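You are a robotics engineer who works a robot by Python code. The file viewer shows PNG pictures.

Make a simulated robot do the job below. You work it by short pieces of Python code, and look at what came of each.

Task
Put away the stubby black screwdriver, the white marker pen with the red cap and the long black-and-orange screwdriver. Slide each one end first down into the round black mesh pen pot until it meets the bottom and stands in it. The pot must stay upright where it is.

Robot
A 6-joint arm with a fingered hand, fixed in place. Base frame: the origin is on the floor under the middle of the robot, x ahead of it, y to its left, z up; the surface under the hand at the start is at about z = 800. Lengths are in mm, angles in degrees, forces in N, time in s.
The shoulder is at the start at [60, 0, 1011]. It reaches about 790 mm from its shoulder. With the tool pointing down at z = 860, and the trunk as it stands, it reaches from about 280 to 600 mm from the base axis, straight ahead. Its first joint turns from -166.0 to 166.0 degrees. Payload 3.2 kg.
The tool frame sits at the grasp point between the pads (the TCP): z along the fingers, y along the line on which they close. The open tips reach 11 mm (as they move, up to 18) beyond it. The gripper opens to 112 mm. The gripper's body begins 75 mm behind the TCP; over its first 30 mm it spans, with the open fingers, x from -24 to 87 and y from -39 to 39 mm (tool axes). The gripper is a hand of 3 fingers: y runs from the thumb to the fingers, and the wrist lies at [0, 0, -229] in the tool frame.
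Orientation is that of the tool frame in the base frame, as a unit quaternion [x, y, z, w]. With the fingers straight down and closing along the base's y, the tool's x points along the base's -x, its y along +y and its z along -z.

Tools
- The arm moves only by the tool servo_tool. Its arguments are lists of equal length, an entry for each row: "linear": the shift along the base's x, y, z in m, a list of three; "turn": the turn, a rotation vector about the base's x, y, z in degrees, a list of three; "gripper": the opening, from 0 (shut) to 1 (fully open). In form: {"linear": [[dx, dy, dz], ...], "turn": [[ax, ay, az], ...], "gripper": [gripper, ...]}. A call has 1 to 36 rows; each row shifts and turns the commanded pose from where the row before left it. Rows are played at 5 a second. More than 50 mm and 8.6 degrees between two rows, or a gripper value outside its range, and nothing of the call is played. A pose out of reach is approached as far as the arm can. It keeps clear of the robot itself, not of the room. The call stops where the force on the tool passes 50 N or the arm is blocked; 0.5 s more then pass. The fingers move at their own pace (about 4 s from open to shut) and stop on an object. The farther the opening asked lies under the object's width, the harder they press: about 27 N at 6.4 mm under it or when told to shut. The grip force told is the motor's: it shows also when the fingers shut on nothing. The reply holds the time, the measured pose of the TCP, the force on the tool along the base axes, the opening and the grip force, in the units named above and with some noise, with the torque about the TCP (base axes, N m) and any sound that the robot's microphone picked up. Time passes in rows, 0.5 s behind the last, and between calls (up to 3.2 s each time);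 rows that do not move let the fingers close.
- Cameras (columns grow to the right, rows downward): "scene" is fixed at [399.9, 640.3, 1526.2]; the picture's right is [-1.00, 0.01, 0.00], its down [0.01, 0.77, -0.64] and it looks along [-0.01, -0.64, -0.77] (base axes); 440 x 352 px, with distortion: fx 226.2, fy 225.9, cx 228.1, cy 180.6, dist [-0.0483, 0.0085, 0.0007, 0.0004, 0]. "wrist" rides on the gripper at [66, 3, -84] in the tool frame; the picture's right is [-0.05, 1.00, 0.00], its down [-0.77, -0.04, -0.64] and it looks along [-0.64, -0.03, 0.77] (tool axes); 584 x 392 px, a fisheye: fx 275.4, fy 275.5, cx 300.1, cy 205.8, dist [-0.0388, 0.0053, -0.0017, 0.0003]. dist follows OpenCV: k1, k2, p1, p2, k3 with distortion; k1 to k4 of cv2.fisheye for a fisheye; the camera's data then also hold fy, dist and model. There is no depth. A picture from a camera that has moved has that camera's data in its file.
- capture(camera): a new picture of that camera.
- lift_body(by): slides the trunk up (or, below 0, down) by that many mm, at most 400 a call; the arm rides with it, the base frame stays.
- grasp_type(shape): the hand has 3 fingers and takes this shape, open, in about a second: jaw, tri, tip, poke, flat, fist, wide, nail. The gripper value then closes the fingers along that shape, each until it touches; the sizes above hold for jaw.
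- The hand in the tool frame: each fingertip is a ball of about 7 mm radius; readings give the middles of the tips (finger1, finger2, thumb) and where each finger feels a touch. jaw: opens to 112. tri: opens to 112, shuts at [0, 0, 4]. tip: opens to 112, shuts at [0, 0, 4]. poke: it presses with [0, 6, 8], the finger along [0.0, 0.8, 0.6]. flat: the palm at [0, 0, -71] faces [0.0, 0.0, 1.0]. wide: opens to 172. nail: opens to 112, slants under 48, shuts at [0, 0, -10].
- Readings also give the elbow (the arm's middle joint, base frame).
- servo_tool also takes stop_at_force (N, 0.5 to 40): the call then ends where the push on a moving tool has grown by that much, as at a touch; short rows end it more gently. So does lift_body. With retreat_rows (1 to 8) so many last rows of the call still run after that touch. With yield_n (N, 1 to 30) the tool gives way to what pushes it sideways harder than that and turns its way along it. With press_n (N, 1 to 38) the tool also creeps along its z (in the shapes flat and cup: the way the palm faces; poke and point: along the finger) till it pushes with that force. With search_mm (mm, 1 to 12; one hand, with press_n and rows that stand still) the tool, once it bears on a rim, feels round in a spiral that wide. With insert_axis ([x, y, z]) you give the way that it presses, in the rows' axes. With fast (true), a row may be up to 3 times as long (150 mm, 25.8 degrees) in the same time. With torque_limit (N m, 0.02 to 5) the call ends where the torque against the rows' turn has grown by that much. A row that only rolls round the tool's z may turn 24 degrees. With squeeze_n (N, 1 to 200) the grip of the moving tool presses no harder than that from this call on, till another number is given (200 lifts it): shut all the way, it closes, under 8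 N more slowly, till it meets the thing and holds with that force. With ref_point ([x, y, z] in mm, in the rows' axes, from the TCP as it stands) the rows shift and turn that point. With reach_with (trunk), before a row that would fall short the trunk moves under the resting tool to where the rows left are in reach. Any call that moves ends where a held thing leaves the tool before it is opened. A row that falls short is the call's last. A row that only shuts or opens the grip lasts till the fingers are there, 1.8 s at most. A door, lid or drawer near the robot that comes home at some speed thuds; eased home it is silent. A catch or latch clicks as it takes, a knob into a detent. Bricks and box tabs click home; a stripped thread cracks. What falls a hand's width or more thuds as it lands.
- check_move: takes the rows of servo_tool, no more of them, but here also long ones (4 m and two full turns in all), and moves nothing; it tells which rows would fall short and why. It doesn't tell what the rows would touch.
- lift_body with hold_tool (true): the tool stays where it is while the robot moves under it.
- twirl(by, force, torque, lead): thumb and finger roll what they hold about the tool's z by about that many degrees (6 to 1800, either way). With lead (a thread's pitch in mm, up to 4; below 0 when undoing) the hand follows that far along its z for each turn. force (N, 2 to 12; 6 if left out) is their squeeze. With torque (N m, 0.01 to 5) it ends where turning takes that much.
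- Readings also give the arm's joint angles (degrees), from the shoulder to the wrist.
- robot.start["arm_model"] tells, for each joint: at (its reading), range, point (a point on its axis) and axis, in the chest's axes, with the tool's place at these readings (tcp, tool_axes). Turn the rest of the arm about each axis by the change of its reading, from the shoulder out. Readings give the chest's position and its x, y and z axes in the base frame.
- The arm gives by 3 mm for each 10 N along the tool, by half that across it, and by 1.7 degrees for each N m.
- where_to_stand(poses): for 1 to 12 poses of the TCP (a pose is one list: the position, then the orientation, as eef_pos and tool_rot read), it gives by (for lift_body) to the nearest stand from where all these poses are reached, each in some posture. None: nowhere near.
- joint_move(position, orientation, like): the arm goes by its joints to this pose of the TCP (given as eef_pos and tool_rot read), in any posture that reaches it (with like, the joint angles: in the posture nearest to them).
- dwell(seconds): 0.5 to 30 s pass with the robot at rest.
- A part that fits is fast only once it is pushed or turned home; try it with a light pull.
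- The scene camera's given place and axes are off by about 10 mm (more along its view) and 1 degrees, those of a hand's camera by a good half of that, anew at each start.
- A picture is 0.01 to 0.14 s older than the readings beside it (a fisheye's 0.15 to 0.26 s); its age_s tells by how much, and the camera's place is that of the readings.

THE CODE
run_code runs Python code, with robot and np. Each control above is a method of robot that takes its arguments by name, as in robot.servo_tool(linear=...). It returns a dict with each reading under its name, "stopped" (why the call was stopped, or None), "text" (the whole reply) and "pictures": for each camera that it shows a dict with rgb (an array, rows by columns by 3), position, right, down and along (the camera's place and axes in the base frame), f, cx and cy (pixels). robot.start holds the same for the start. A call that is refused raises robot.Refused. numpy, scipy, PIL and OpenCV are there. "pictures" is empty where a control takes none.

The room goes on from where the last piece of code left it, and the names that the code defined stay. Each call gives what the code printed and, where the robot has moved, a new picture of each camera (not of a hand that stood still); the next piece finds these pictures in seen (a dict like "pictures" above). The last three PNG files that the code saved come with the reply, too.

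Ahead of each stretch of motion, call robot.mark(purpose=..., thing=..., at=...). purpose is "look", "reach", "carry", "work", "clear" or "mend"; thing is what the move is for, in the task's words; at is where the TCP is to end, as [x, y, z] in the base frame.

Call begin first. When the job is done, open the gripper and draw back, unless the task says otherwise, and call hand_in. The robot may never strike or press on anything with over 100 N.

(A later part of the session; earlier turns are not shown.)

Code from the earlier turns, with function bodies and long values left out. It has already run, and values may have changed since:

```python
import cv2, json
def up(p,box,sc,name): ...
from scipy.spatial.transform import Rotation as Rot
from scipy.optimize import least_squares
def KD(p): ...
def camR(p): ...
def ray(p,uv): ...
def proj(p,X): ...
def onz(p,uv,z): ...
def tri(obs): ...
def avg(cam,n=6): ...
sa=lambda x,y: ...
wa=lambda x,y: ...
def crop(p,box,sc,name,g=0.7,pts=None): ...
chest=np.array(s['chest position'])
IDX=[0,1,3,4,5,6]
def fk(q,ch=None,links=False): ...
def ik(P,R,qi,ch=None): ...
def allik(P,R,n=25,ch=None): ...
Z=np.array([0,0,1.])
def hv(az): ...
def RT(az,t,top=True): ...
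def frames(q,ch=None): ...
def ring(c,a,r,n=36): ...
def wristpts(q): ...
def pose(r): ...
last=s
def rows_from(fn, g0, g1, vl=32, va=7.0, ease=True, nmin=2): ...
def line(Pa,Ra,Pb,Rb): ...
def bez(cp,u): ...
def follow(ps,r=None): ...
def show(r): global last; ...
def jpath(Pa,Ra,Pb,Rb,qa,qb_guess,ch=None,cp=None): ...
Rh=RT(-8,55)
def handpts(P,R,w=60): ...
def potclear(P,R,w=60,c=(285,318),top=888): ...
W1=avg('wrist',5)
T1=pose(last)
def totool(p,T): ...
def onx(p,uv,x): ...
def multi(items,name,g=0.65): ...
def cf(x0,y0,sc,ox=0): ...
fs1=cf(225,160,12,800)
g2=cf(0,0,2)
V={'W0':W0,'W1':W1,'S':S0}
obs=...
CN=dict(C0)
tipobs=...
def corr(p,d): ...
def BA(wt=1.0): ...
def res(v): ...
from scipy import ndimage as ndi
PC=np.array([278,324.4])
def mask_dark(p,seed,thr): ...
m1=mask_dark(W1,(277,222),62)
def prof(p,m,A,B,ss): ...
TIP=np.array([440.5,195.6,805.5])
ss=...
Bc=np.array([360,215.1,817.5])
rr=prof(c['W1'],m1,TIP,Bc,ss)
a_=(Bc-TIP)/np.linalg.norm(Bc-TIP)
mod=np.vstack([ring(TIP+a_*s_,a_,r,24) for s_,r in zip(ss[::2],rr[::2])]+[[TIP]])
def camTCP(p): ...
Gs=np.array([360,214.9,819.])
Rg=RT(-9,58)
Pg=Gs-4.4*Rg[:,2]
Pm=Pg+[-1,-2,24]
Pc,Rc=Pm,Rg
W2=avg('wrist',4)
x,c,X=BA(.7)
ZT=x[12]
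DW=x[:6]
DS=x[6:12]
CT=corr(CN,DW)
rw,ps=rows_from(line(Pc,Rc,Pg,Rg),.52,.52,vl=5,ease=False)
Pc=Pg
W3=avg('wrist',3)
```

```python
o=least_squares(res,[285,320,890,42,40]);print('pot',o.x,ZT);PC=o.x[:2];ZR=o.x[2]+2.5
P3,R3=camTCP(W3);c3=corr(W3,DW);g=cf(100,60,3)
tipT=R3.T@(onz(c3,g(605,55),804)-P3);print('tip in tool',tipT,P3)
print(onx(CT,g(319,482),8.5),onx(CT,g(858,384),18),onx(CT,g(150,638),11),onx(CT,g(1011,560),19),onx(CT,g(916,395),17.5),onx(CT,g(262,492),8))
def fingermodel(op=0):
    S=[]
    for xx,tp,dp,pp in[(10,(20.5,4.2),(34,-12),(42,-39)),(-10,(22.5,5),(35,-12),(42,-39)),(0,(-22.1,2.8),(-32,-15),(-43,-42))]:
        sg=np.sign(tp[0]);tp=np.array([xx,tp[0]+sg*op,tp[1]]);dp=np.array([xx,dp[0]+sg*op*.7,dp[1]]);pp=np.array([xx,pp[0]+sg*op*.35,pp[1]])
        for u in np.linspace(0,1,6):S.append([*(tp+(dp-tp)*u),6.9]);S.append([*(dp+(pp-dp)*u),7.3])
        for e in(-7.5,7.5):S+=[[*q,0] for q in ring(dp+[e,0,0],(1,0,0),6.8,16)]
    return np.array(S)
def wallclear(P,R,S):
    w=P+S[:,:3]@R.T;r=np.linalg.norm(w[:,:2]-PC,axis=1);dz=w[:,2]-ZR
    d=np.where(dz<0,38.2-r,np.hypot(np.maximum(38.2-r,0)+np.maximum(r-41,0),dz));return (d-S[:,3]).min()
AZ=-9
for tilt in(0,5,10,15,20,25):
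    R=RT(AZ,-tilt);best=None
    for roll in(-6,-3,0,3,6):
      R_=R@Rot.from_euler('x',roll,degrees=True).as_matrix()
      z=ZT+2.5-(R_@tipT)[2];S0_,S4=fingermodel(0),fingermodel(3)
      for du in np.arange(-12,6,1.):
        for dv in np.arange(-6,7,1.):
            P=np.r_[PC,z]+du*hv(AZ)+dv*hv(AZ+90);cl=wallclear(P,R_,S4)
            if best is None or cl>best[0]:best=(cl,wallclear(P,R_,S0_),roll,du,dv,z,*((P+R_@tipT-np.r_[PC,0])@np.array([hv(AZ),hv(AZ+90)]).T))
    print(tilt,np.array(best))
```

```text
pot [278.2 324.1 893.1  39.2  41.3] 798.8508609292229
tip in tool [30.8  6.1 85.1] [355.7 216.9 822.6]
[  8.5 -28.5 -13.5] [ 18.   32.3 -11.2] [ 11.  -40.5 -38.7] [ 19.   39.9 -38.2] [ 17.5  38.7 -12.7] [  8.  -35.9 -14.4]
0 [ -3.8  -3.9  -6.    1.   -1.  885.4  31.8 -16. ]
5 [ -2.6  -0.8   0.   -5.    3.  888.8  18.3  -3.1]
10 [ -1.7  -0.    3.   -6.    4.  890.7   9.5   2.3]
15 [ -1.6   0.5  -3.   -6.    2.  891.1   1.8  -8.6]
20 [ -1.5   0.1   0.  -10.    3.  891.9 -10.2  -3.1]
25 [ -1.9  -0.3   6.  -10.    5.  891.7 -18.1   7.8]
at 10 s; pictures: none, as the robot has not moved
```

```python
Pc=(P3+pose(last)[0])/2
Ri=RT(AZ,-10);Pa=np.r_[PC,998]-8*hv(AZ)+3*hv(AZ+90)
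cp=[Pc,Pc+[5,-2,110],(345,235,1025),Pa+[5,-10,35],Pa]
sm=lambda u:u*u*(3-2*u)
fn=lambda u:(bez(cp,u),RT(AZ,58-68*sm(min(1,u/0.85))))
rw,ps=rows_from(fn,0,0,vl=22,va=6)
follow(ps)
print([float(potclear(P,R,30,PC,ZR)) for P,R in ps])
print([(round(np.linalg.norm((P+R@tipT)[:2]-PC)),round((P+R@tipT)[2])) for P,R in ps])
ck=robot.check_move(**rw)['text'];print(ck)
if ck.startswith('every'):
    robot.mark(purpose='carry',thing='stubby black screwdriver',at=[*Pa[:2].tolist(),891])
    show(robot.servo_tool(**rw));Pc,Rc=Pa,Ri
    W4=avg('wrist',4);S4=avg('scene',6);P4,R4=camTCP(W4);print(P4)
    pp=np.vstack([ring((*PC,ZR-2.5),Z,39.2),ring((*PC,ZT+2),Z,39.2),[P4+R4@tipT]])
    crop(corr(W4,DW),(100,0,500,330),3,'a.png',pts=pp);crop(corr(S4,DS),(230,150,330,270),8,'b.png',pts=pp)
```

```text
0 [356.  217.3 822.5] [ -67.   43.  135. -121.   68. -111.] 0.0
3 [356.5 218.1 869.1] [ -66.   31.  137. -112.   61. -122.] 0.0
6 [349.8 227.8 932.2] [ -60.   13.  129.  -78.   49. -162.] 0.0
7 [345.7 233.1 949. ] [ -59.   10.  126.  -68.   49. -172.] 8.6
8 [341.  239.  963.2] [ -60.    8.  126.  -65.   48. -172.] 29.2
9 [335.7 245.7 975.6] [ -60.    7.  126.  -61.   47. -172.] 48.9
10 [329.8 253.  986.3] [ -61.    6.  126.  -58.   47. -172.] 67.5
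11 [323.2 261.3 995.7] [ -63.    5.  125.  -54.   47. -172.] 85.2
12 [ 315.6  270.7 1003.7] [ -64.    4.  124.  -50.   47. -172.] 101.7
13 [ 306.6  281.8 1010.2] [ -66.    4.  122.  -46.   48. -172.] 116.8
14 [ 295.   296.3 1014.4] [ -68.    4.  120.  -41.   49. -172.] 129.7
15 [ 281.7  313.2 1013. ] [ -70.    5.  118.  -37.   49. -172.] 133.5
16 [ 273.2  324.5 1005.3] [ -71.    7.  117.  -36.   49. -172.] 128.8
17 [270.8 328.3 998. ] [ -71.    8.  117.  -35.   48. -172.] 126.1
[12.0, 12.0, 12.0, 14.0, 26.0, 44.0, 52.0, 54.0, 59.0, 66.0, 75.0, 85.0, 95.0, 104.0, 106.0, 103.0, 95.0, 88.0]
[(207, 803), (208, 812), (208, 827), (206, 845), (203, 862), (197, 876), (188, 888), (177, 897), (164, 904), (150, 909), (135, 914), (118, 918), (99, 922), (78, 925), (52, 926), (26, 924), (12, 916), (8, 909)]
would fall short: row 7, 8, 9, 10, 11, 12, 13, 14, 15 (row 7: joint 6 at its end (1 is at the shoulder); short by 6.0 mm and 2.0 degrees; another posture of the arm reaches the last pose; with reach_with the robot looks for a place from which the rows are in reach)
fingertips at the last pose, as now bent (base frame): [[277.0, 305.0, 993.0], [257.0, 305.0, 996.0], [274.0, 348.0, 996.0]]
at 10 s; pictures: scene, wrist
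```

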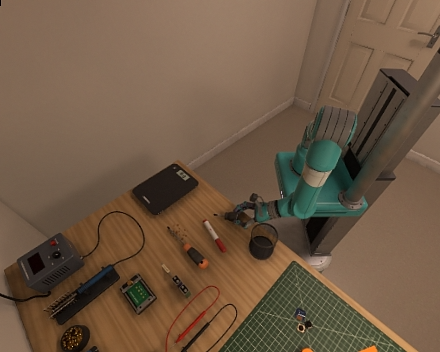

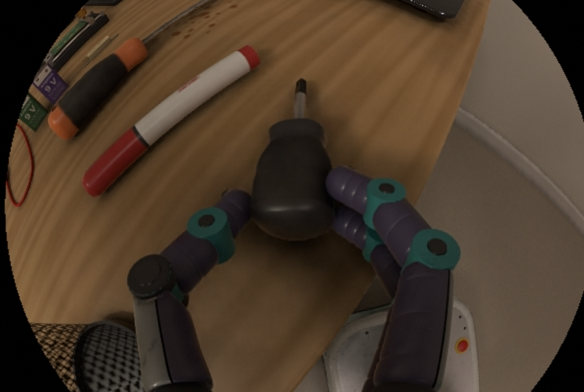

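```python
AZ=-100
Ri=RT(AZ,-10);Pa=np.r_[PC,998]-8*hv(AZ)+3*hv(AZ+90)
cp=[Pc,Pc+[5,-2,120],(345,235,1035),Pa+[5,-10,35],Pa]
def fn(u):
    return bez(cp,u),RT(-9+(AZ+9)*sm(np.clip((u-.12)/.83,0,1)),58-68*sm(min(1,u/0.6)))
rw,ps=rows_from(fn,0,0,vl=22,va=7.5)
follow(ps)
cl=[float(potclear(P,R,30,PC,ZR)) for P,R in ps];print(cl)
print([(round(np.linalg.norm((P+R@tipT)[:2]-PC)),round((P+R@tipT)[2])) for P,R in ps])
ck=robot.check_move(**rw)['text'];print(ck)
```

```text
0 [356.  217.3 822.5] [ -67.   43.  135. -121.   68. -111.] 0.0
3 [356.7 217.9 868.1] [ -65.   30.  136. -111.   59. -123.] 0.0
6 [352.8 224.7 924.8] [ -57.   15.  124.  -65.   49. -172.] 0.0
7 [350.7 227.8 938.1] [ -56.   13.  123.  -60.   49. -172.] 19.1
8 [348.5 231.3 949.8] [ -56.   12.  121.  -55.   51. -172.] 35.8
9 [345.9 235.1 960.2] [ -56.   12.  119.  -50.   52. -172.] 49.5
10 [343.1 239.3 969.7] [ -55.   11.  117.  -45.   55. -172.] 60.0
11 [340.  243.9 978.3] [ -55.   10.  114.  -39.   57. -172.] 66.8
12 [336.5 249.  986.3] [ -53.   10.  111.  -34.   60. -172.] 69.7
13 [332.7 254.7 993.7] [ -52.   10.  108.  -29.   63. -172.] 68.2
14 [ 328.3  261.2 1000.4] [ -50.   10.  105.  -24.   66. -172.] 61.7
15 [ 323.5  268.4 1006.3] [ -48.   10.  102.  -20.   70. -172.] 49.7
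16 [ 318.1  276.4 1011.2] [ -47.   11.   99.  -17.   73. -172.] 32.2
17 [ 312.4  285.  1014.8] [ -45.   12.   97.  -15.   77. -172.] 12.6
18 [ 306.3  294.2 1016.9] [ -45.   13.   95.  -13.   78. -168.] 0.0
21 [ 284.7  327.8 1005.3] [ -53.   14.   96.  -15.   72. -139.] 0.0
22 [282.6 331.4 998. ] [ -54.   15.   97.  -14.   70. -138.] 0.0
[12.0, 12.0, 12.0, 14.0, 30.0, 46.0, 53.0, 56.0, 59.0, 65.0, 71.0, 78.0, 86.0, 93.0, 99.0, 104.0, 107.0, 107.0, 107.0, 107.0, 104.0, 95.0, 88.0]
[(207, 803), (208, 812), (208, 826), (206, 842), (202, 855), (196, 865), (190, 872), (182, 877), (173, 882), (163, 887), (152, 891), (140, 896), (127, 901), (114, 907), (100, 912), (87, 917), (76, 922), (64, 926), (52, 928), (39, 928), (23, 925), (11, 916), (8, 909)]
would fall short: row 7, 8, 9, 10, 11, 12, 13 (row 7: joint 6 at its end (1 is at the shoulder); short by 13.0 mm and 6.0 degrees; another posture of the arm reaches the last pose; with reach_with the robot looks for a place from which the rows are in reach)
fingertips at the last pose, as now bent (base frame): [[261.0, 324.0, 993.0], [262.0, 344.0, 996.0], [304.0, 326.0, 996.0]]
at 10 s; pictures: scene, wrist
```

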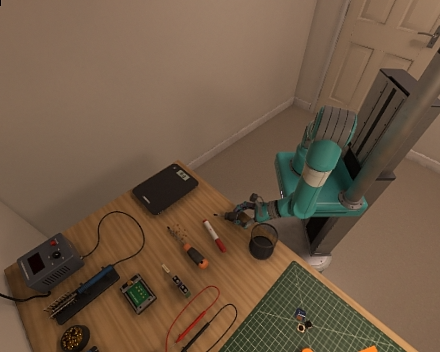

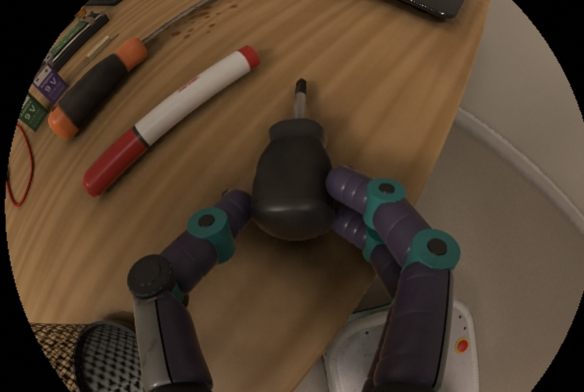

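```python
fj=jpath(Pc,Rc,Pa,Ri,last['joint angles'],[-54,15,0,97,-14,70,-138])
fn=lambda u:(bez(cp,u),fj(sm(np.clip((u-.03)/.92,0,1)))[1])
rw,ps=rows_from(fn,0,0,vl=22,va=7.5)
follow(ps)
cl=[float(potclear(P,R,30,PC,ZR)) for P,R in ps];print(cl)
tp=[(round(np.linalg.norm((P+R@tipT)[:2]-PC)),round((P+R@tipT)[2])) for P,R in ps];print(tp)
ck=robot.check_move(**rw)['text'];print(ck)
if ck.startswith('every') and min(cl)>=10 and all(z>905 for r,z in tp if r<65):
    robot.mark(purpose='carry',thing='stubby black screwdriver',at=[*Pa[:2].tolist(),891])
    show(robot.servo_tool(**rw));Pc,Rc=Pa,Ri
    W4=avg('wrist',4);S4=avg('scene',6);P4,R4=camTCP(W4);print(P4)
    pp=np.vstack([ring((*PC,ZR-2.5),Z,39.2),ring((*PC,ZT+2),Z,39.2),[P4+R4@tipT]])
    crop(corr(W4,DW),(100,0,500,330),3,'a.png',pts=pp);crop(corr(S4,DS),(230,150,330,270),8,'b.png',pts=pp)
```

```text
ik [ -67.   43.  135. -121.   68. -111.] [ -54.   15.   97.  -14.   70. -138.] 0.0 0.0
0 [356.  217.3 822.5] [ -67.   43.  135. -121.   68. -111.] 0.0
3 [356.7 217.9 868.5] [ -67.   33.  136. -113.   66. -120.] 0.0
6 [351.9 226.1 931.2] [ -69.   25.  125.  -93.   74. -136.] 0.0
9 [342.2 240.6 972.2] [ -68.   24.  108.  -78.   87. -146.] 0.0
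12 [330.3 258.2 997.5] [ -65.   24.   94.  -66.   96. -150.] 0.0
15 [ 316.2  279.2 1012.6] [ -60.   21.   87.  -50.   96. -147.] 0.0
18 [ 299.   305.3 1017. ] [ -55.   16.   90.  -29.   84. -142.] 0.0
21 [282.6 331.4 998. ] [ -54.   15.   97.  -14.   70. -138.] 0.0
[12.0, 12.0, 11.0, 12.0, 16.0, 36.0, 52.0, 65.0, 77.0, 79.0, 77.0, 77.0, 79.0, 82.0, 87.0, 94.0, 99.0, 104.0, 108.0, 104.0, 95.0, 88.0]
[(207, 803), (208, 812), (208, 828), (209, 850), (209, 871), (208, 892), (206, 911), (202, 925), (197, 934), (190, 941), (181, 944), (171, 946), (159, 947), (145, 946), (130, 944), (113, 942), (94, 939), (74, 935), (52, 931), (28, 926), (11, 916), (8, 909)]
every row is in reach
fingertips at the last pose, as now bent (base frame): [[261.0, 324.0, 993.0], [262.0, 344.0, 995.0], [304.0, 326.0, 996.0]]
time: 12.3
eef_pos: [344.9, 234.5, 962.3]
tool_rot: [0.821, -0.346, 0.449, 0.062]
contact_force: [0.8, 0.9, 0.9]
wrist_torque: [0.02, 0.01, -0.01]
gripper_width: 8.8
gripper_force: 0.0
shape: jaw
fingertips: [[10.3, 9.8, 4.7], [-10.1, 12.0, 4.2], [-0.8, -10.5, 3.1]]
joint angles: [-68.9, 23.8, 0.0, 113.7, -81.8, 82.8, -143.9]
elbow: [114.5, 140.8, 1265.4]
joints allow a turn about the tool's z of: [310.0, -20.0]
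trunk travel left (down, up): [-494.0, 96.0]
chest position: [0.4, 0.4, 1010.1]
chest axes: [[1.0, 0.0, 0.0], [0.0, 1.0, -0.0002], [0.0, 0.0002, 1.0]]
heard: thud
stopped in row 9: the held thing left the tool; the commanded pose is now the measured one
[344.9 233.5 960.9]
at 14 s; pictures: scene, wrist, a.png, b.png
```

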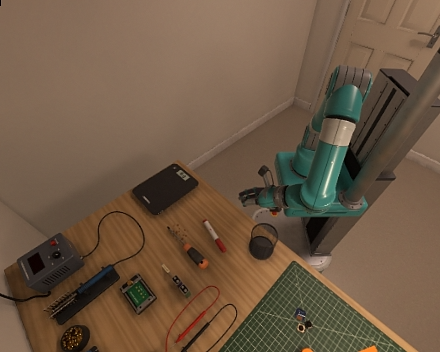

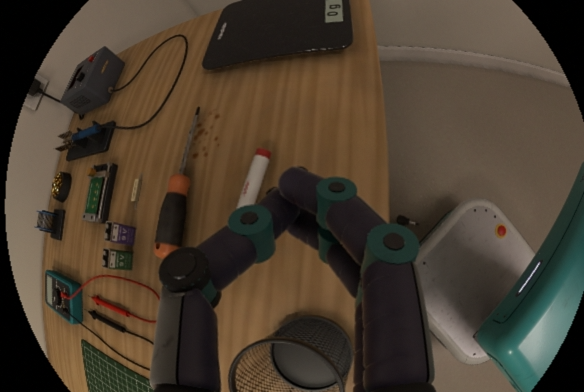

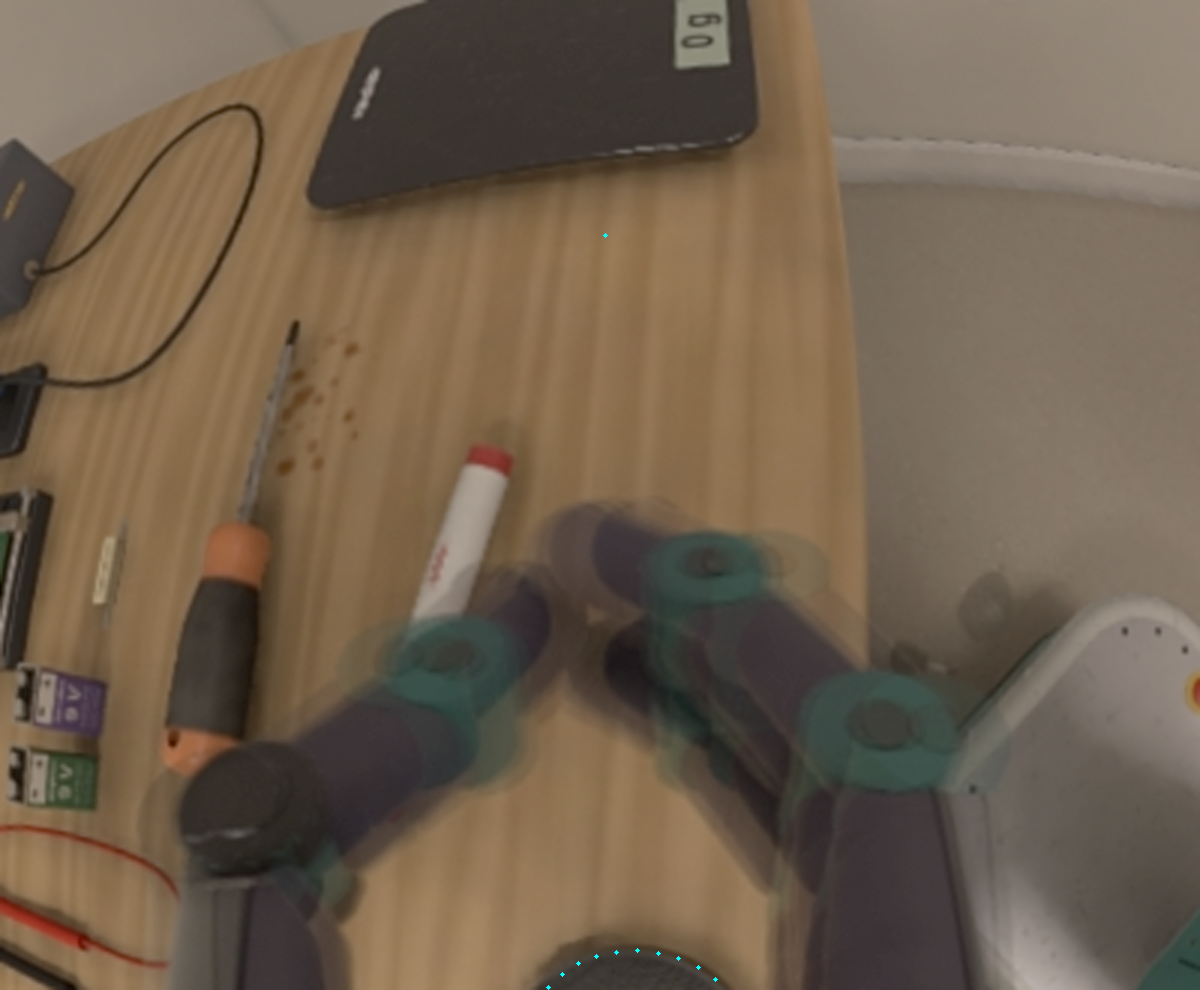

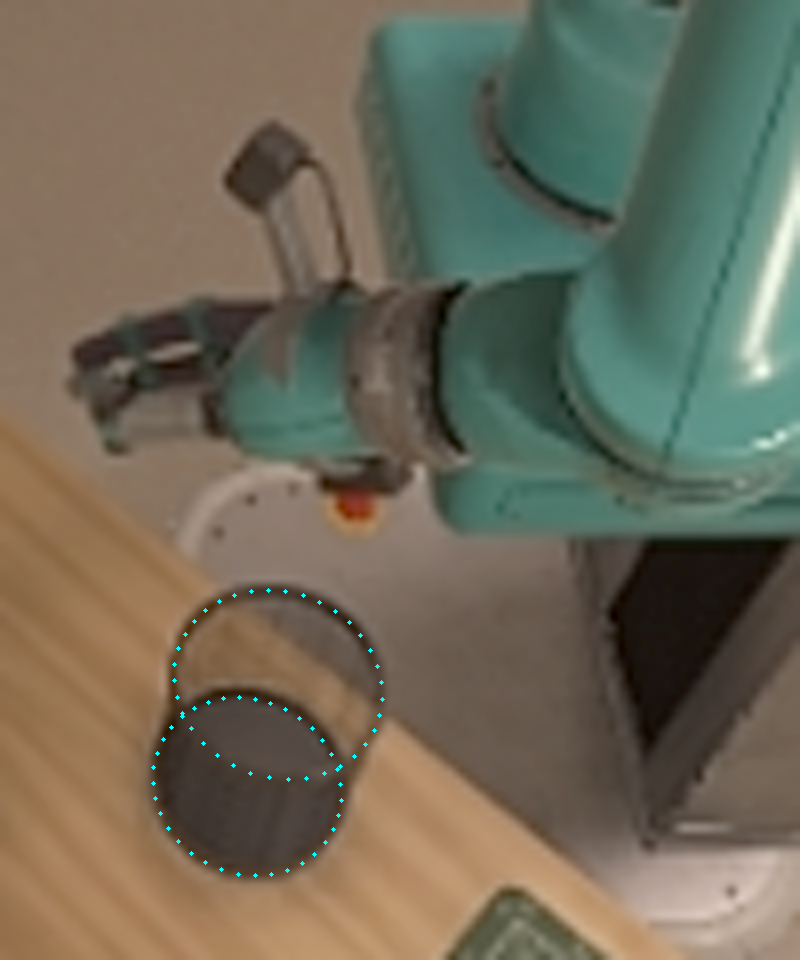

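```python
W5=avg('wrist',6);S5=avg('scene',4);c5=corr(W5,DW);cS=corr(S5,DS)
print(last['pictures'].keys())
crop(last['pictures']['wrist'],(0,0,584,392),2,'a.png')
f5=crop(c5,(370,180,470,270),10,'b.png')
crop(c5,(0,0,584,392),2,'c.png')
print('stubby',onz(c5,(403,220),17),onz(c5,(416,224),5),c5['position'])
print('edge',onz(c5,[(384,100),(388,180),(389,220)],ZT),onz(cS,[(178,160),(250,220),(330,283),(420,351)],ZT))
print('skirting',onz(cS,[(192,170),(294,104)],0),onz(c5,[(382,62),(500,70)],0))
```

```text
dict_keys([])
Traceback (most recent call last):
  File "code20", line 4, in <module>
    crop(last['pictures']['wrist'],(0,0,584,392),2,'a.png')
         ~~~~~~~~~~~~~~~~^^^^^^^^^
KeyError: 'wrist'
at 14 s; pictures: none, as the robot has not moved
```

```python
f5=crop(c5,(370,180,470,270),10,'b.png')
crop(c5,(0,0,584,392),2,'c.png')
print('stubby',onz(c5,(403,220),17),onz(c5,(416,224),5),c5['position'])
print('edge',onz(c5,[(384,100),(388,180),(389,220)],ZT),onz(cS,[(178,160),(250,220),(330,283),(420,351)],ZT))
print('skirting',onz(cS,[(192,170),(294,104)],0),onz(c5,[(382,62),(500,70)],0))
crop(c['W0'],(20,0,340,220),4,'a.png',g=.55)
```

```text
stubby [339.5  10.3  17. ] [292.  -18.5   5. ] [ 309.7  225.9 1061. ]
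edge [[421.9  86.1 798.9]
 [355.5 153.9 798.9]
 [326.9 181.6 798.9]] [[ 607.1  -92.4  798.9]
 [ 305.1  217.4  798.9]
 [  74.9  440.9  798.9]
 [-118.2  619.9  798.9]]
skirting [[  691.2  -778.3     0. ]
 [ -487.  -1931.3     0. ]] [[  925.4  -519.3     0. ]
 [  458.  -1007.7     0. ]]
at 14 s; pictures: b.png, c.png, a.png
```

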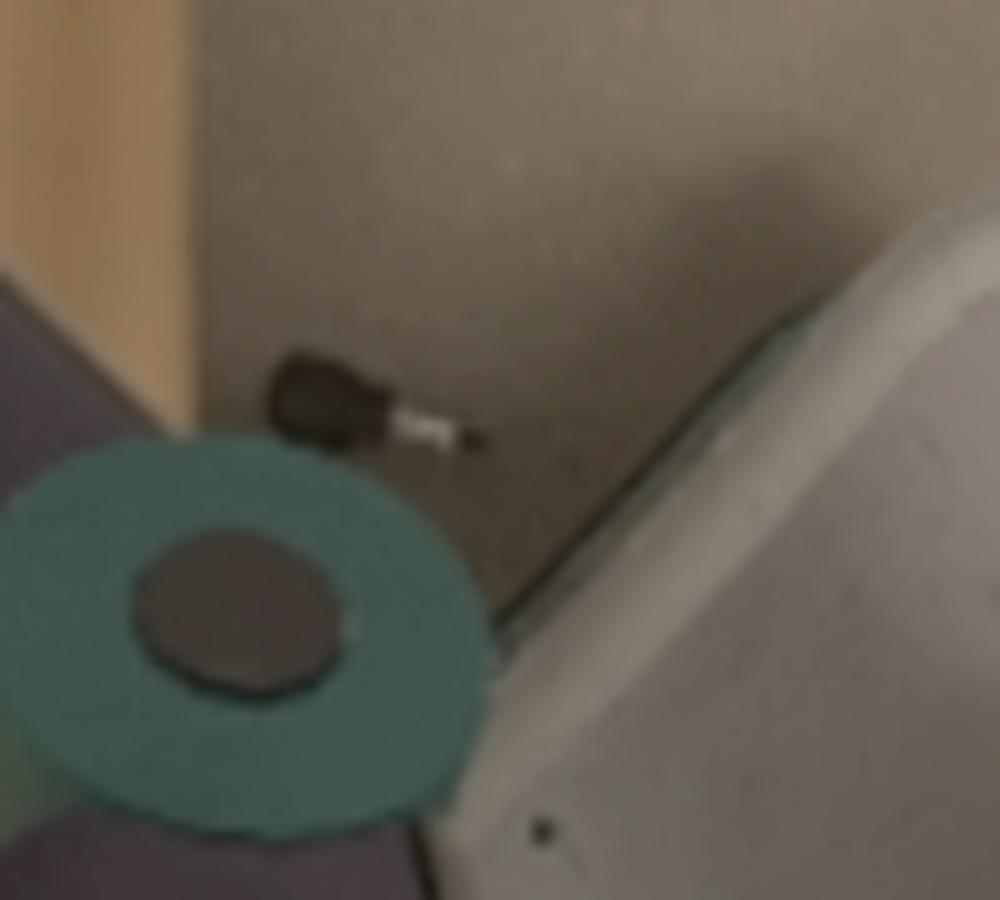

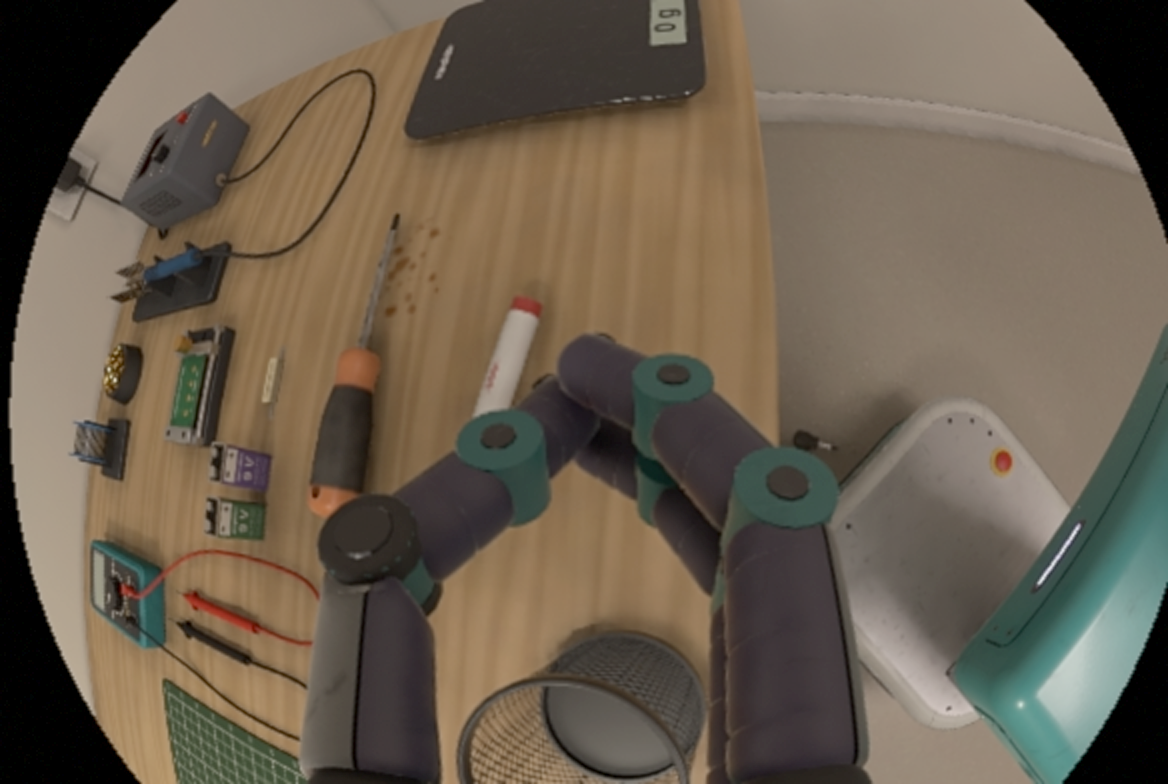

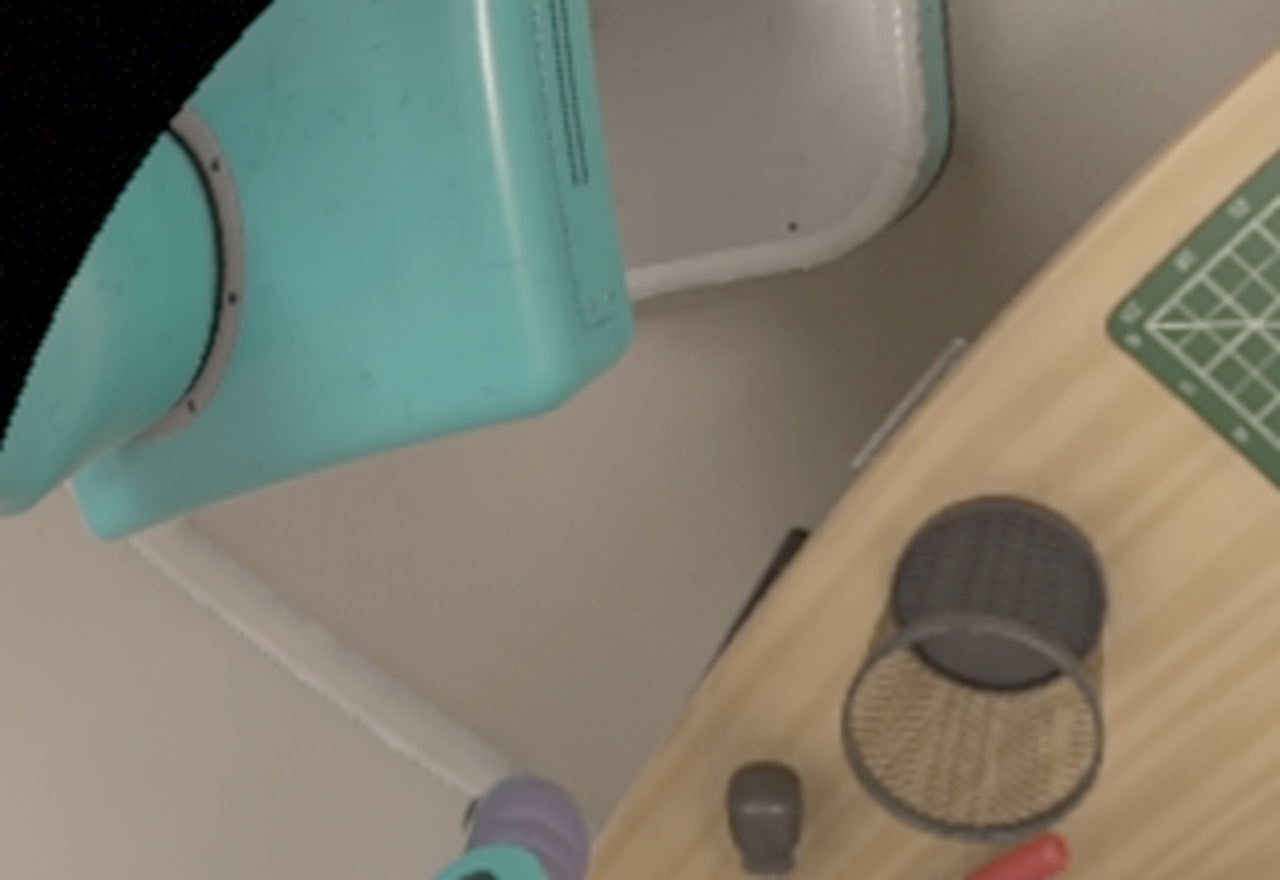

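```python
E,e=tri([(c5,g2(1003,461)),(cS,cf(230,150,8)(354,506)),(c3,cf(100,60,3)(1087,857))]);print('estop',E,e)
B,e=tri([(c5,g2(849,526)),(c['W0'],cf(20,0,4)(792,227))]);print('screw?',B,e)
B,e=tri([(c5,g2(950,421)),(c['S'],fs1(1187,678))]);print('screw',B,e)
for z in(0,B[2]):print(z,onz(c5,[g2(*q) for q in[(845,486),(900,428),(960,398),(1040,470),(880,680),(950,728)]],z)[:,:2].round().tolist())
print('handle',onz(c['W0'],[cf(20,0,4)(*q) for q in[(855,465),(960,342)]],740))
print('leg',onz(c['W0'],cf(20,0,4)(795,530),0),onz(c['W0'],cf(20,0,4)(700,685),0),onz(c['W0'],cf(20,0,4)(700,685),400))
Hf=onz(c5,f5(312,400),17);Tf=onz(c5,f5(490,440),5);azf=np.degrees(np.arctan2(*(Tf-Hf)[1::-1]));print(Hf,Tf,azf)
chL=chest-[0,0,494]
for t in(35,45,50):
    R=RT(azf,t);print(t,robot.where_to_stand(poses=[[*Hf.tolist(),*Rot.from_matrix(R).as_quat().tolist()]])['text'])
    for q in allik(Hf,R,8,chL):print(q[IDX].round(),fk(q,chL,True)[2][[2,4]].round().tolist())
```

```text
estop [  72.9 -153.6  256.7] [1.4, 2.0, 3.0]
screw? [195.2  99.  246.8] [0.1, 0.1]
screw [ 187.7 -126.7  264.5] [0.2, 0.2]
0 [[222.0, 13.0], [219.0, -151.0], [161.0, -298.0], [-89.0, -334.0], [-124.0, 214.0], [-340.0, 173.0]]
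264.5244294681626 [[244.0, 66.0], [242.0, -57.0], [198.0, -167.0], [11.0, -194.0], [-16.0, 217.0], [-178.0, 186.0]]
handle [[243.5 260.7 740. ]
 [194.  310.6 740. ]]
leg [590.4 -31.2   0. ] [ 798.2 -210.1    0. ] [554.4  -8.2 400. ]
[347.   15.5  17. ] [286.  -27.2   5. ] -145.04677638255063
35 by: None
[ -13.   98.   63.  -32.   62. -115.] [[341.0, 65.0, 441.0], [454.0, 91.0, 204.0]]
45 by: None
[ -14.  110.   38.  -41.   90. -128.] [[318.0, 67.0, 383.0], [479.0, 108.0, 179.0]]
50 by: None
at 14 s; pictures: scene, wrist
```

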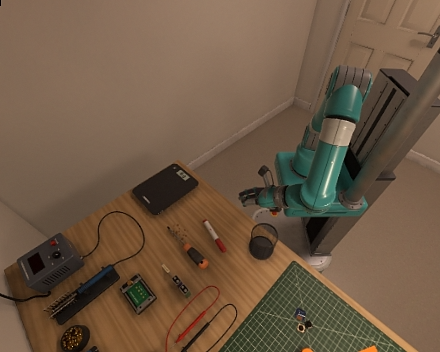

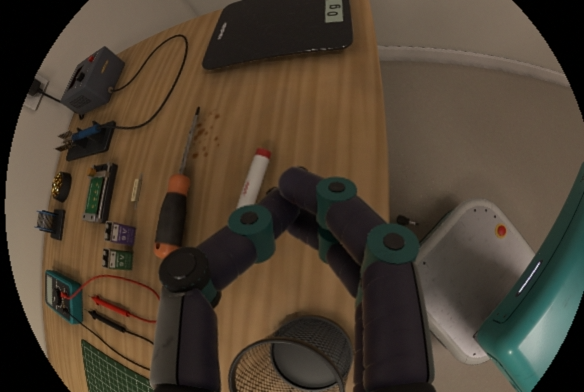

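```python
def wts(P,R): return robot.where_to_stand(poses=[[*map(float,P),*Rot.from_matrix(R).as_quat().tolist()]])['text']
for z in(20,40,80,150,250):
    print(z,[(t,top,wts((347,15,z),RT(azf,t,top))) for t,top in[(0,True),(0,False),(15,True),(20,False),(30,True),(40,True)]])
for xx in(300,400,450):print(xx,[(t,top,wts((xx,15,20),RT(azf,t,top))) for t,top in[(0,True),(0,False),(15,True),(30,True)]])
```

```text
20 [(0, True, 'by: -400.0'), (0, False, 'by: -400.0'), (15, True, 'by: -400.0'), (20, False, 'by: -400.0'), (30, True, 'by: None'), (40, True, 'by: None')]
40 [(0, True, 'by: -400.0'), (0, False, 'by: -400.0'), (15, True, 'by: -400.0'), (20, False, 'by: -400.0'), (30, True, 'by: None'), (40, True, 'by: None')]
80 [(0, True, 'by: -400.0'), (0, False, 'by: -400.0'), (15, True, 'by: -400.0'), (20, False, 'by: -400.0'), (30, True, 'by: -400.0'), (40, True, 'by: None')]
150 [(0, True, 'by: -300.0'), (0, False, 'by: -300.0'), (15, True, 'by: -400.0'), (20, False, 'by: -400.0'), (30, True, 'by: -400.0'), (40, True, 'by: -400.0')]
250 [(0, True, 'by: -200.0'), (0, False, 'by: -200.0'), (15, True, 'by: -300.0'), (20, False, 'by: -300.0'), (30, True, 'by: -400.0'), (40, True, 'by: -400.0')]
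300 [(0, True, 'by: None'), (0, False, 'by: -400.0'), (15, True, 'by: -400.0'), (30, True, 'by: -400.0')]
400 [(0, True, 'by: -400.0'), (0, False, 'by: -400.0'), (15, True, 'by: None'), (30, True, 'by: None')]
450 [(0, True, 'by: -400.0'), (0, False, 'by: -400.0'), (15, True, 'by: None'), (30, True, 'by: None')]
at 14 s; pictures: scene, wrist
```

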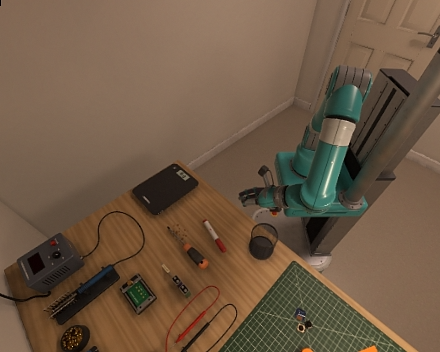

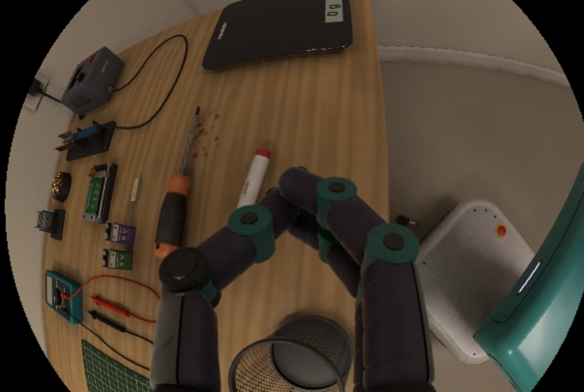

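```python
Pc,Rc=pose(last)
Pt=np.array([360,-65,850.]);Rt=RT(-145,5)
fn=jpath(Pc,Rc,Pt,Rt,last['joint angles'],[12,30,0,115,-20,45,-140],cp=[(365,120,975),(365,-50,960)])
rw,ps=rows_from(fn,0,.56,vl=28,va=7.5)
follow(ps)
print([float(potclear(P,R,30,PC,ZR)) for P,R in ps])
print([round(handpts(P,R)[:,2].min()) for P,R in ps])
print(robot.check_move(**rw)['text'])
for t in(35,40,43,46):
    R=RT(azf,t);r2={k:v+[x] for (k,v),x in zip(rw.items(),(((Hf+[0,0,494]-Pt)/1000).tolist(),np.degrees(Rot.from_matrix(R@Rt.T).as_rotvec()).tolist(),0.56))}
    print(t,robot.check_move(**r2)['text'])
```

```text
ik [ -69.   24.  114.  -82.   83. -144.] [  10.   22.  123.  -17.   45. -142.] 0.0 0.0
0 [344.9 234.5 962.3] [ -69.   24.  114.  -82.   83. -144.] 0.0
3 [352.5 180.9 965.9] [ -59.   20.  113.  -72.   83. -150.] 0.0
6 [359.3 103.  962.6] [ -42.   15.  114.  -59.   81. -154.] 0.0
9 [362.3  31.  947.2] [ -24.   13.  116.  -48.   75. -156.] 0.0
12 [362.6 -25.8 917.5] [  -6.   15.  117.  -36.   66. -154.] 0.0
15 [361.  -59.5 872. ] [   7.   20.  121.  -23.   52. -147.] 0.0
17 [360. -65. 850.] [  10.   22.  123.  -17.   45. -142.] 0.0
[79.0, 85.0, 97.0, 116.0, 136.0, 150.0, 167.0, 186.0, 206.0, 224.0, 240.0, 256.0, 271.0, 283.0, 294.0, 302.0, 306.0, 308.0]
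[931, 932, 934, 937, 938, 938, 937, 935, 931, 925, 919, 910, 900, 888, 874, 858, 845, 837]
every row is in reach
fingertips at the last pose, as now bent (base frame): [[350.0, -69.0, 847.0], [367.0, -57.0, 846.0], [363.0, -69.0, 847.0]]
35 every row is in reach
fingertips at the last pose, as now bent (base frame): [[337.0, 11.0, 514.0], [351.0, 21.0, 502.0], [348.0, 11.0, 509.0]]
40 every row is in reach
fingertips at the last pose, as now bent (base frame): [[337.0, 12.0, 515.0], [350.0, 20.0, 502.0], [348.0, 11.0, 509.0]]
43 every row is in reach
fingertips at the last pose, as now bent (base frame): [[338.0, 12.0, 515.0], [350.0, 20.0, 502.0], [348.0, 11.0, 509.0]]
46 every row is in reach
fingertips at the last pose, as now bent (base frame): [[338.0, 12.0, 516.0], [349.0, 20.0, 501.0], [348.0, 11.0, 509.0]]
at 14 s; pictures: scene, wrist
```

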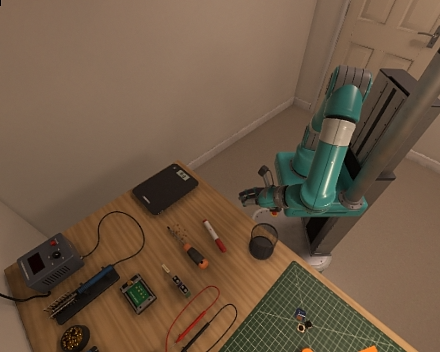

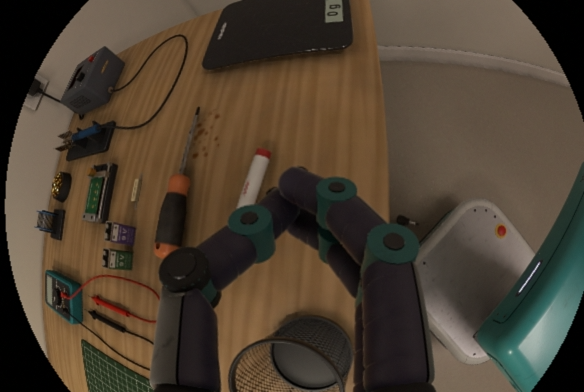

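```python
robot.mark(purpose='mend',thing='stubby black screwdriver',at=Pt.tolist())
show(robot.servo_tool(**rw));Pc,Rc=Pt,Rt
W6=avg('wrist',2);W6=avg('wrist',4);c6=corr(W6,DW)
crop(c6,(0,0,584,392),2,'a.png',pts=[Hf,Tf,E])
```

```text
time: 17.6
eef_pos: [361.2, -65.1, 850.4]
tool_rot: [-0.299, 0.953, -0.013, -0.04]
contact_force: [-0.5, 0.5, -0.4]
wrist_torque: [-0.01, 0.02, 0.0]
gripper_width: 62.0
gripper_force: 0.0
shape: jaw
fingertips: [[9.7, 37.7, 3.7], [-10.2, 38.4, 4.8], [0.1, -38.6, 2.7]]
joint angles: [9.8, 22.1, 0.0, 122.7, -17.1, 45.1, -142.0]
elbow: [201.2, -25.0, 1270.3]
joints allow a turn about the tool's z of: [310.0, -30.0]
trunk travel left (down, up): [-494.0, 96.0]
chest position: [0.4, 0.2, 1010.1]
chest axes: [[1.0, 0.0, 0.0], [0.0, 1.0, 0.0001], [0.0, -0.0001, 1.0]]
at 18 s; pictures: scene, wrist, a.png
```

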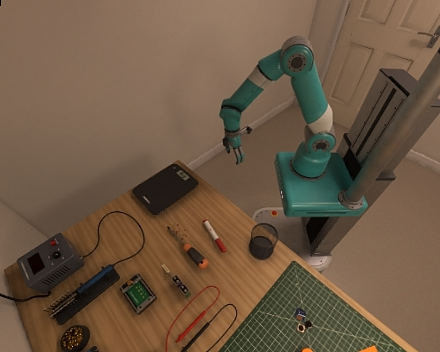

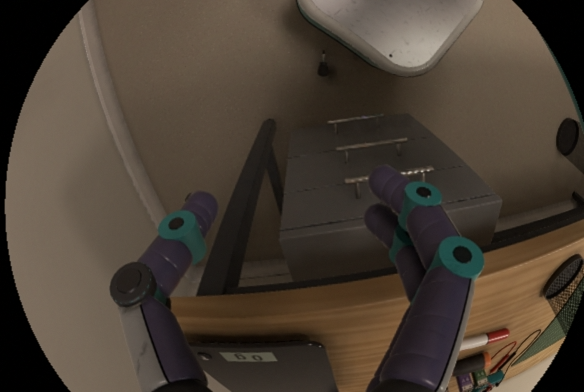

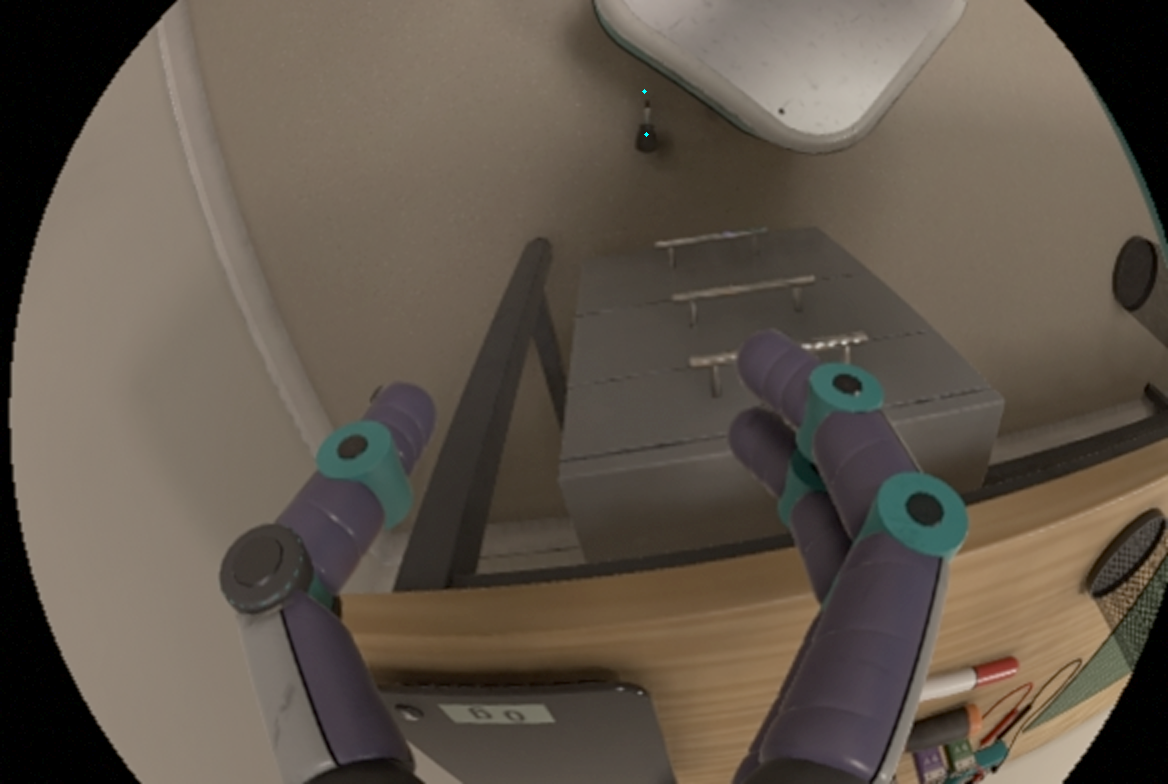

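```python
for z in(0,30,60):print(z,onz(c6,[g2(583,258),g2(818,227)],z))
hs=[(g2(655,245),g2(767,230)),(g2(672,298),g2(815,278)),(g2(690,362),g2(866,337))]
for h in hs:print(tri([(c6,h[1]),(c['W0'],cf(20,0,4)(960,342))]),tri([(c6,h[0]),(c['W0'],cf(20,0,4)(855,465))]))
print('leg',tri([(c6,g2(540,238)),(c['W0'],cf(20,0,4)(795,530))]))
f6=crop(c6,(295,35,355,95),14,'a.png')
crop(c6,(240,100,520,300),4,'b.png')
print(tri([(c6,g2(646,141)),(c5,f5(312,400))]),tri([(c6,g2(647,101)),(c5,f5(490,440))]),onz(c6,g2(646,141),17),onz(c6,g2(647,101),5))
```

```text
0 [[596.3  48.    0. ]
 [300.6 367.8   0. ]]
30 [[586.9  43.4  30. ]
 [300.7 353.   30. ]]
60 [[577.6  38.8  60. ]
 [300.8 338.1  60. ]]
(array([347. , 220.8, 164. ]), [8.6, 8.6]) (array([465.7, 100.1, 155.1]), [7.3, 7.3])
(array([329.5, 247. , 309.9]), [27.4, 27.4]) (array([460.1, 128.9, 259.7]), [38.1, 38.1])
(array([315.1, 267.5, 439. ]), [44.7, 44.7]) (array([447.3, 152.6, 379.5]), [67.1, 67.1])
leg (array([603.8, -36.8, -18.1]), [5.3, 5.3])
(array([351.1,  19.2,  37.3]), [4.8, 4.8]) (array([292.6, -17.5,  46.6]), [5.8, 5.8]) [357.1  21.5  17. ] [298.1 -14.2   5. ]
at 18 s; pictures: a.png, b.png
```

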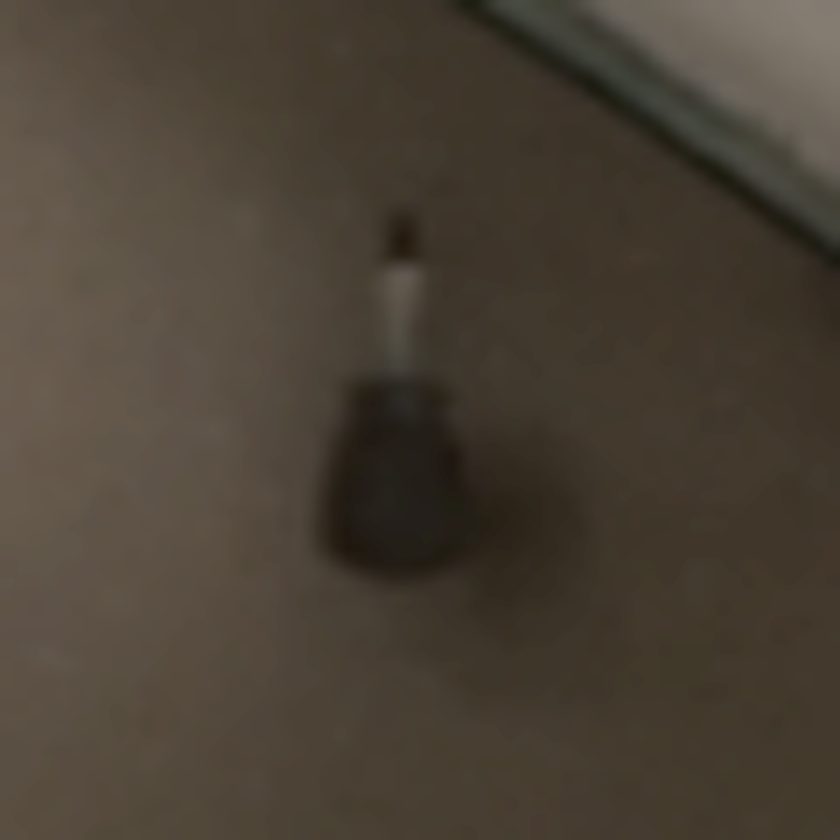

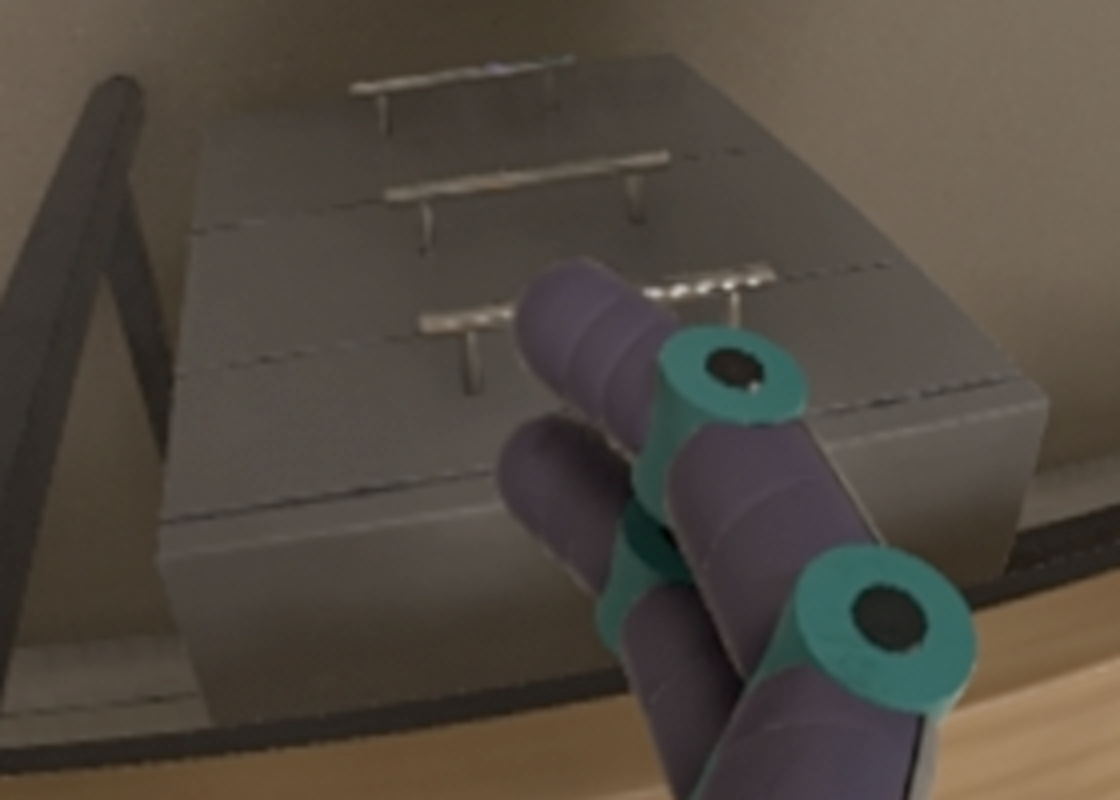

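```python
Hf=np.array([355,20,17.]);azf=-148
Pf=np.array([358,15,110.]);Rf=RT(azf,8)
Pl=Pc-[0,0,400]
fl=line(Pl,Rc,Pf,Rf);fn=lambda u:(bez([Pl,(365,-60,300),(362,10,200),Pf],u),fl(u)[1])
rw,ps=rows_from(fn,.56,.56,vl=26)
q=np.array(last['joint angles']);ch=chest-[0,0,400]
mx=0
for P,R in ps:
    q,e=ik(P,R,q,ch);L=fk(q,ch,True)[2];mx=max(mx,L[2,:2].sum(),L[4,:2].sum());print(q[IDX].round(),L[2].round(),L[4].round(),handpts(P,R)[:,0].min().round(),round(e))
if mx<430:
    robot.mark(purpose='mend',thing='stubby black screwdriver',at=Pf.tolist())
    show(robot.lift_body(by=-400))
    ck=robot.check_move(**rw)['text'];print(ck)
    if ck.startswith('every') and not last['stopped']:
        show(robot.servo_tool(**rw));Pc,Rc=Pf,Rf
        W7=avg('wrist',2);W7=avg('wrist',5);c7=corr(W7,DW)
        crop(c7,(0,0,584,392),2,'a.png',pts=[Hf])
```

```text
[  10.   22.  123.  -17.   45. -142.] [201. -24. 872.] [376. -54. 678.] 272.0 0
[  10.   24.  123.  -17.   43. -141.] [208. -25. 868.] [377. -53. 668.] 272.0 0
[   9.   27.  124.  -17.   39. -139.] [221. -26. 860.] [378. -51. 650.] 273.0 0
[   9.   31.  124.  -16.   34. -135.] [239. -27. 847.] [379. -48. 625.] 274.0 0
[   8.   35.  124.  -16.   29. -132.] [256. -27. 833.] [380. -44. 601.] 274.0 0
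[   7.   40.  123.  -17.   25. -128.] [273. -26. 817.] [381. -39. 577.] 275.0 0
[   6.   44.  123.  -17.   21. -124.] [289. -23. 799.] [382. -33. 553.] 275.0 0
[   5.   49.  121.  -19.   18. -119.] [304. -19. 780.] [383. -26. 529.] 276.0 0
[   3.   53.  120.  -21.   15. -114.] [317. -14. 761.] [383. -18. 506.] 276.0 0
[   2.   58.  118.  -24.   13. -108.] [328.  -8. 740.] [384. -10. 482.] 276.0 0
[   0.   62.  115.  -26.   11. -103.] [338.  -1. 718.] [384.  -1. 459.] 276.0 0
[ -1.  67. 112. -30.   9. -97.] [345.   6. 696.] [385.   7. 436.] 275.0 0
[ -3.  71. 109. -32.   8. -92.] [351.  13. 674.] [385.  15. 412.] 275.0 0
[ -4.  76. 105. -34.   8. -89.] [355.  20. 650.] [385.  22. 389.] 275.0 0
[ -5.  80. 101. -34.   8. -87.] [357.  25. 626.] [385.  28. 365.] 274.0 0
[ -5.  84.  97. -33.   8. -87.] [357.  28. 608.] [385.  31. 346.] 273.0 0
[ -6.  86.  95. -33.   8. -88.] [356.  29. 598.] [385.  32. 336.] 273.0 0
time: 23.0
eef_pos: [360.2, -63.2, 450.3]
tool_rot: [-0.3, 0.953, -0.013, -0.04]
contact_force: [0.6, -0.5, 0.7]
wrist_torque: [-0.02, 0.0, 0.01]
gripper_width: 62.2
gripper_force: 0.2
shape: jaw
fingertips: [[9.7, 37.7, 3.7], [-10.2, 38.4, 4.8], [0.1, -38.6, 2.7]]
joint angles: [9.6, 21.9, 0.0, 122.7, -17.2, 45.2, -142.0]
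elbow: [200.6, -25.5, 873.0]
trunk travel left (down, up): [-94.0, 496.0]
chest position: [0.4, 0.1, 610.3]
chest axes: [[1.0, 0.0, 0.0], [0.0, 1.0, -0.0001], [0.0, 0.0001, 1.0]]
every row is in reach
fingertips at the last pose, as now bent (base frame): [[329.0, 42.0, 107.0], [346.0, 52.0, 104.0], [379.0, -18.0, 107.0]]
time: 26.7
eef_pos: [358.5, 16.1, 112.5]
tool_rot: [-0.276, 0.959, -0.02, -0.066]
contact_force: [-0.5, -0.2, 0.4]
wrist_torque: [0.01, -0.01, 0.03]
gripper_width: 62.2
gripper_force: 0.0
shape: jaw
fingertips: [[9.7, 37.7, 3.7], [-10.2, 38.4, 4.8], [0.1, -38.6, 2.7]]
joint angles: [-5.8, 85.5, 0.0, 95.5, -32.1, 8.1, -88.2]
elbow: [356.9, 29.8, 599.3]
joints allow a turn about the tool's z of: [260.0, -90.0]
trunk travel left (down, up): [-94.0, 496.0]
chest position: [0.4, 0.1, 610.5]
chest axes: [[1.0, 0.0, 0.0], [0.0, 1.0, -0.0001], [0.0, 0.0001, 1.0]]
at 27 s; pictures: scene, wrist, a.png
```

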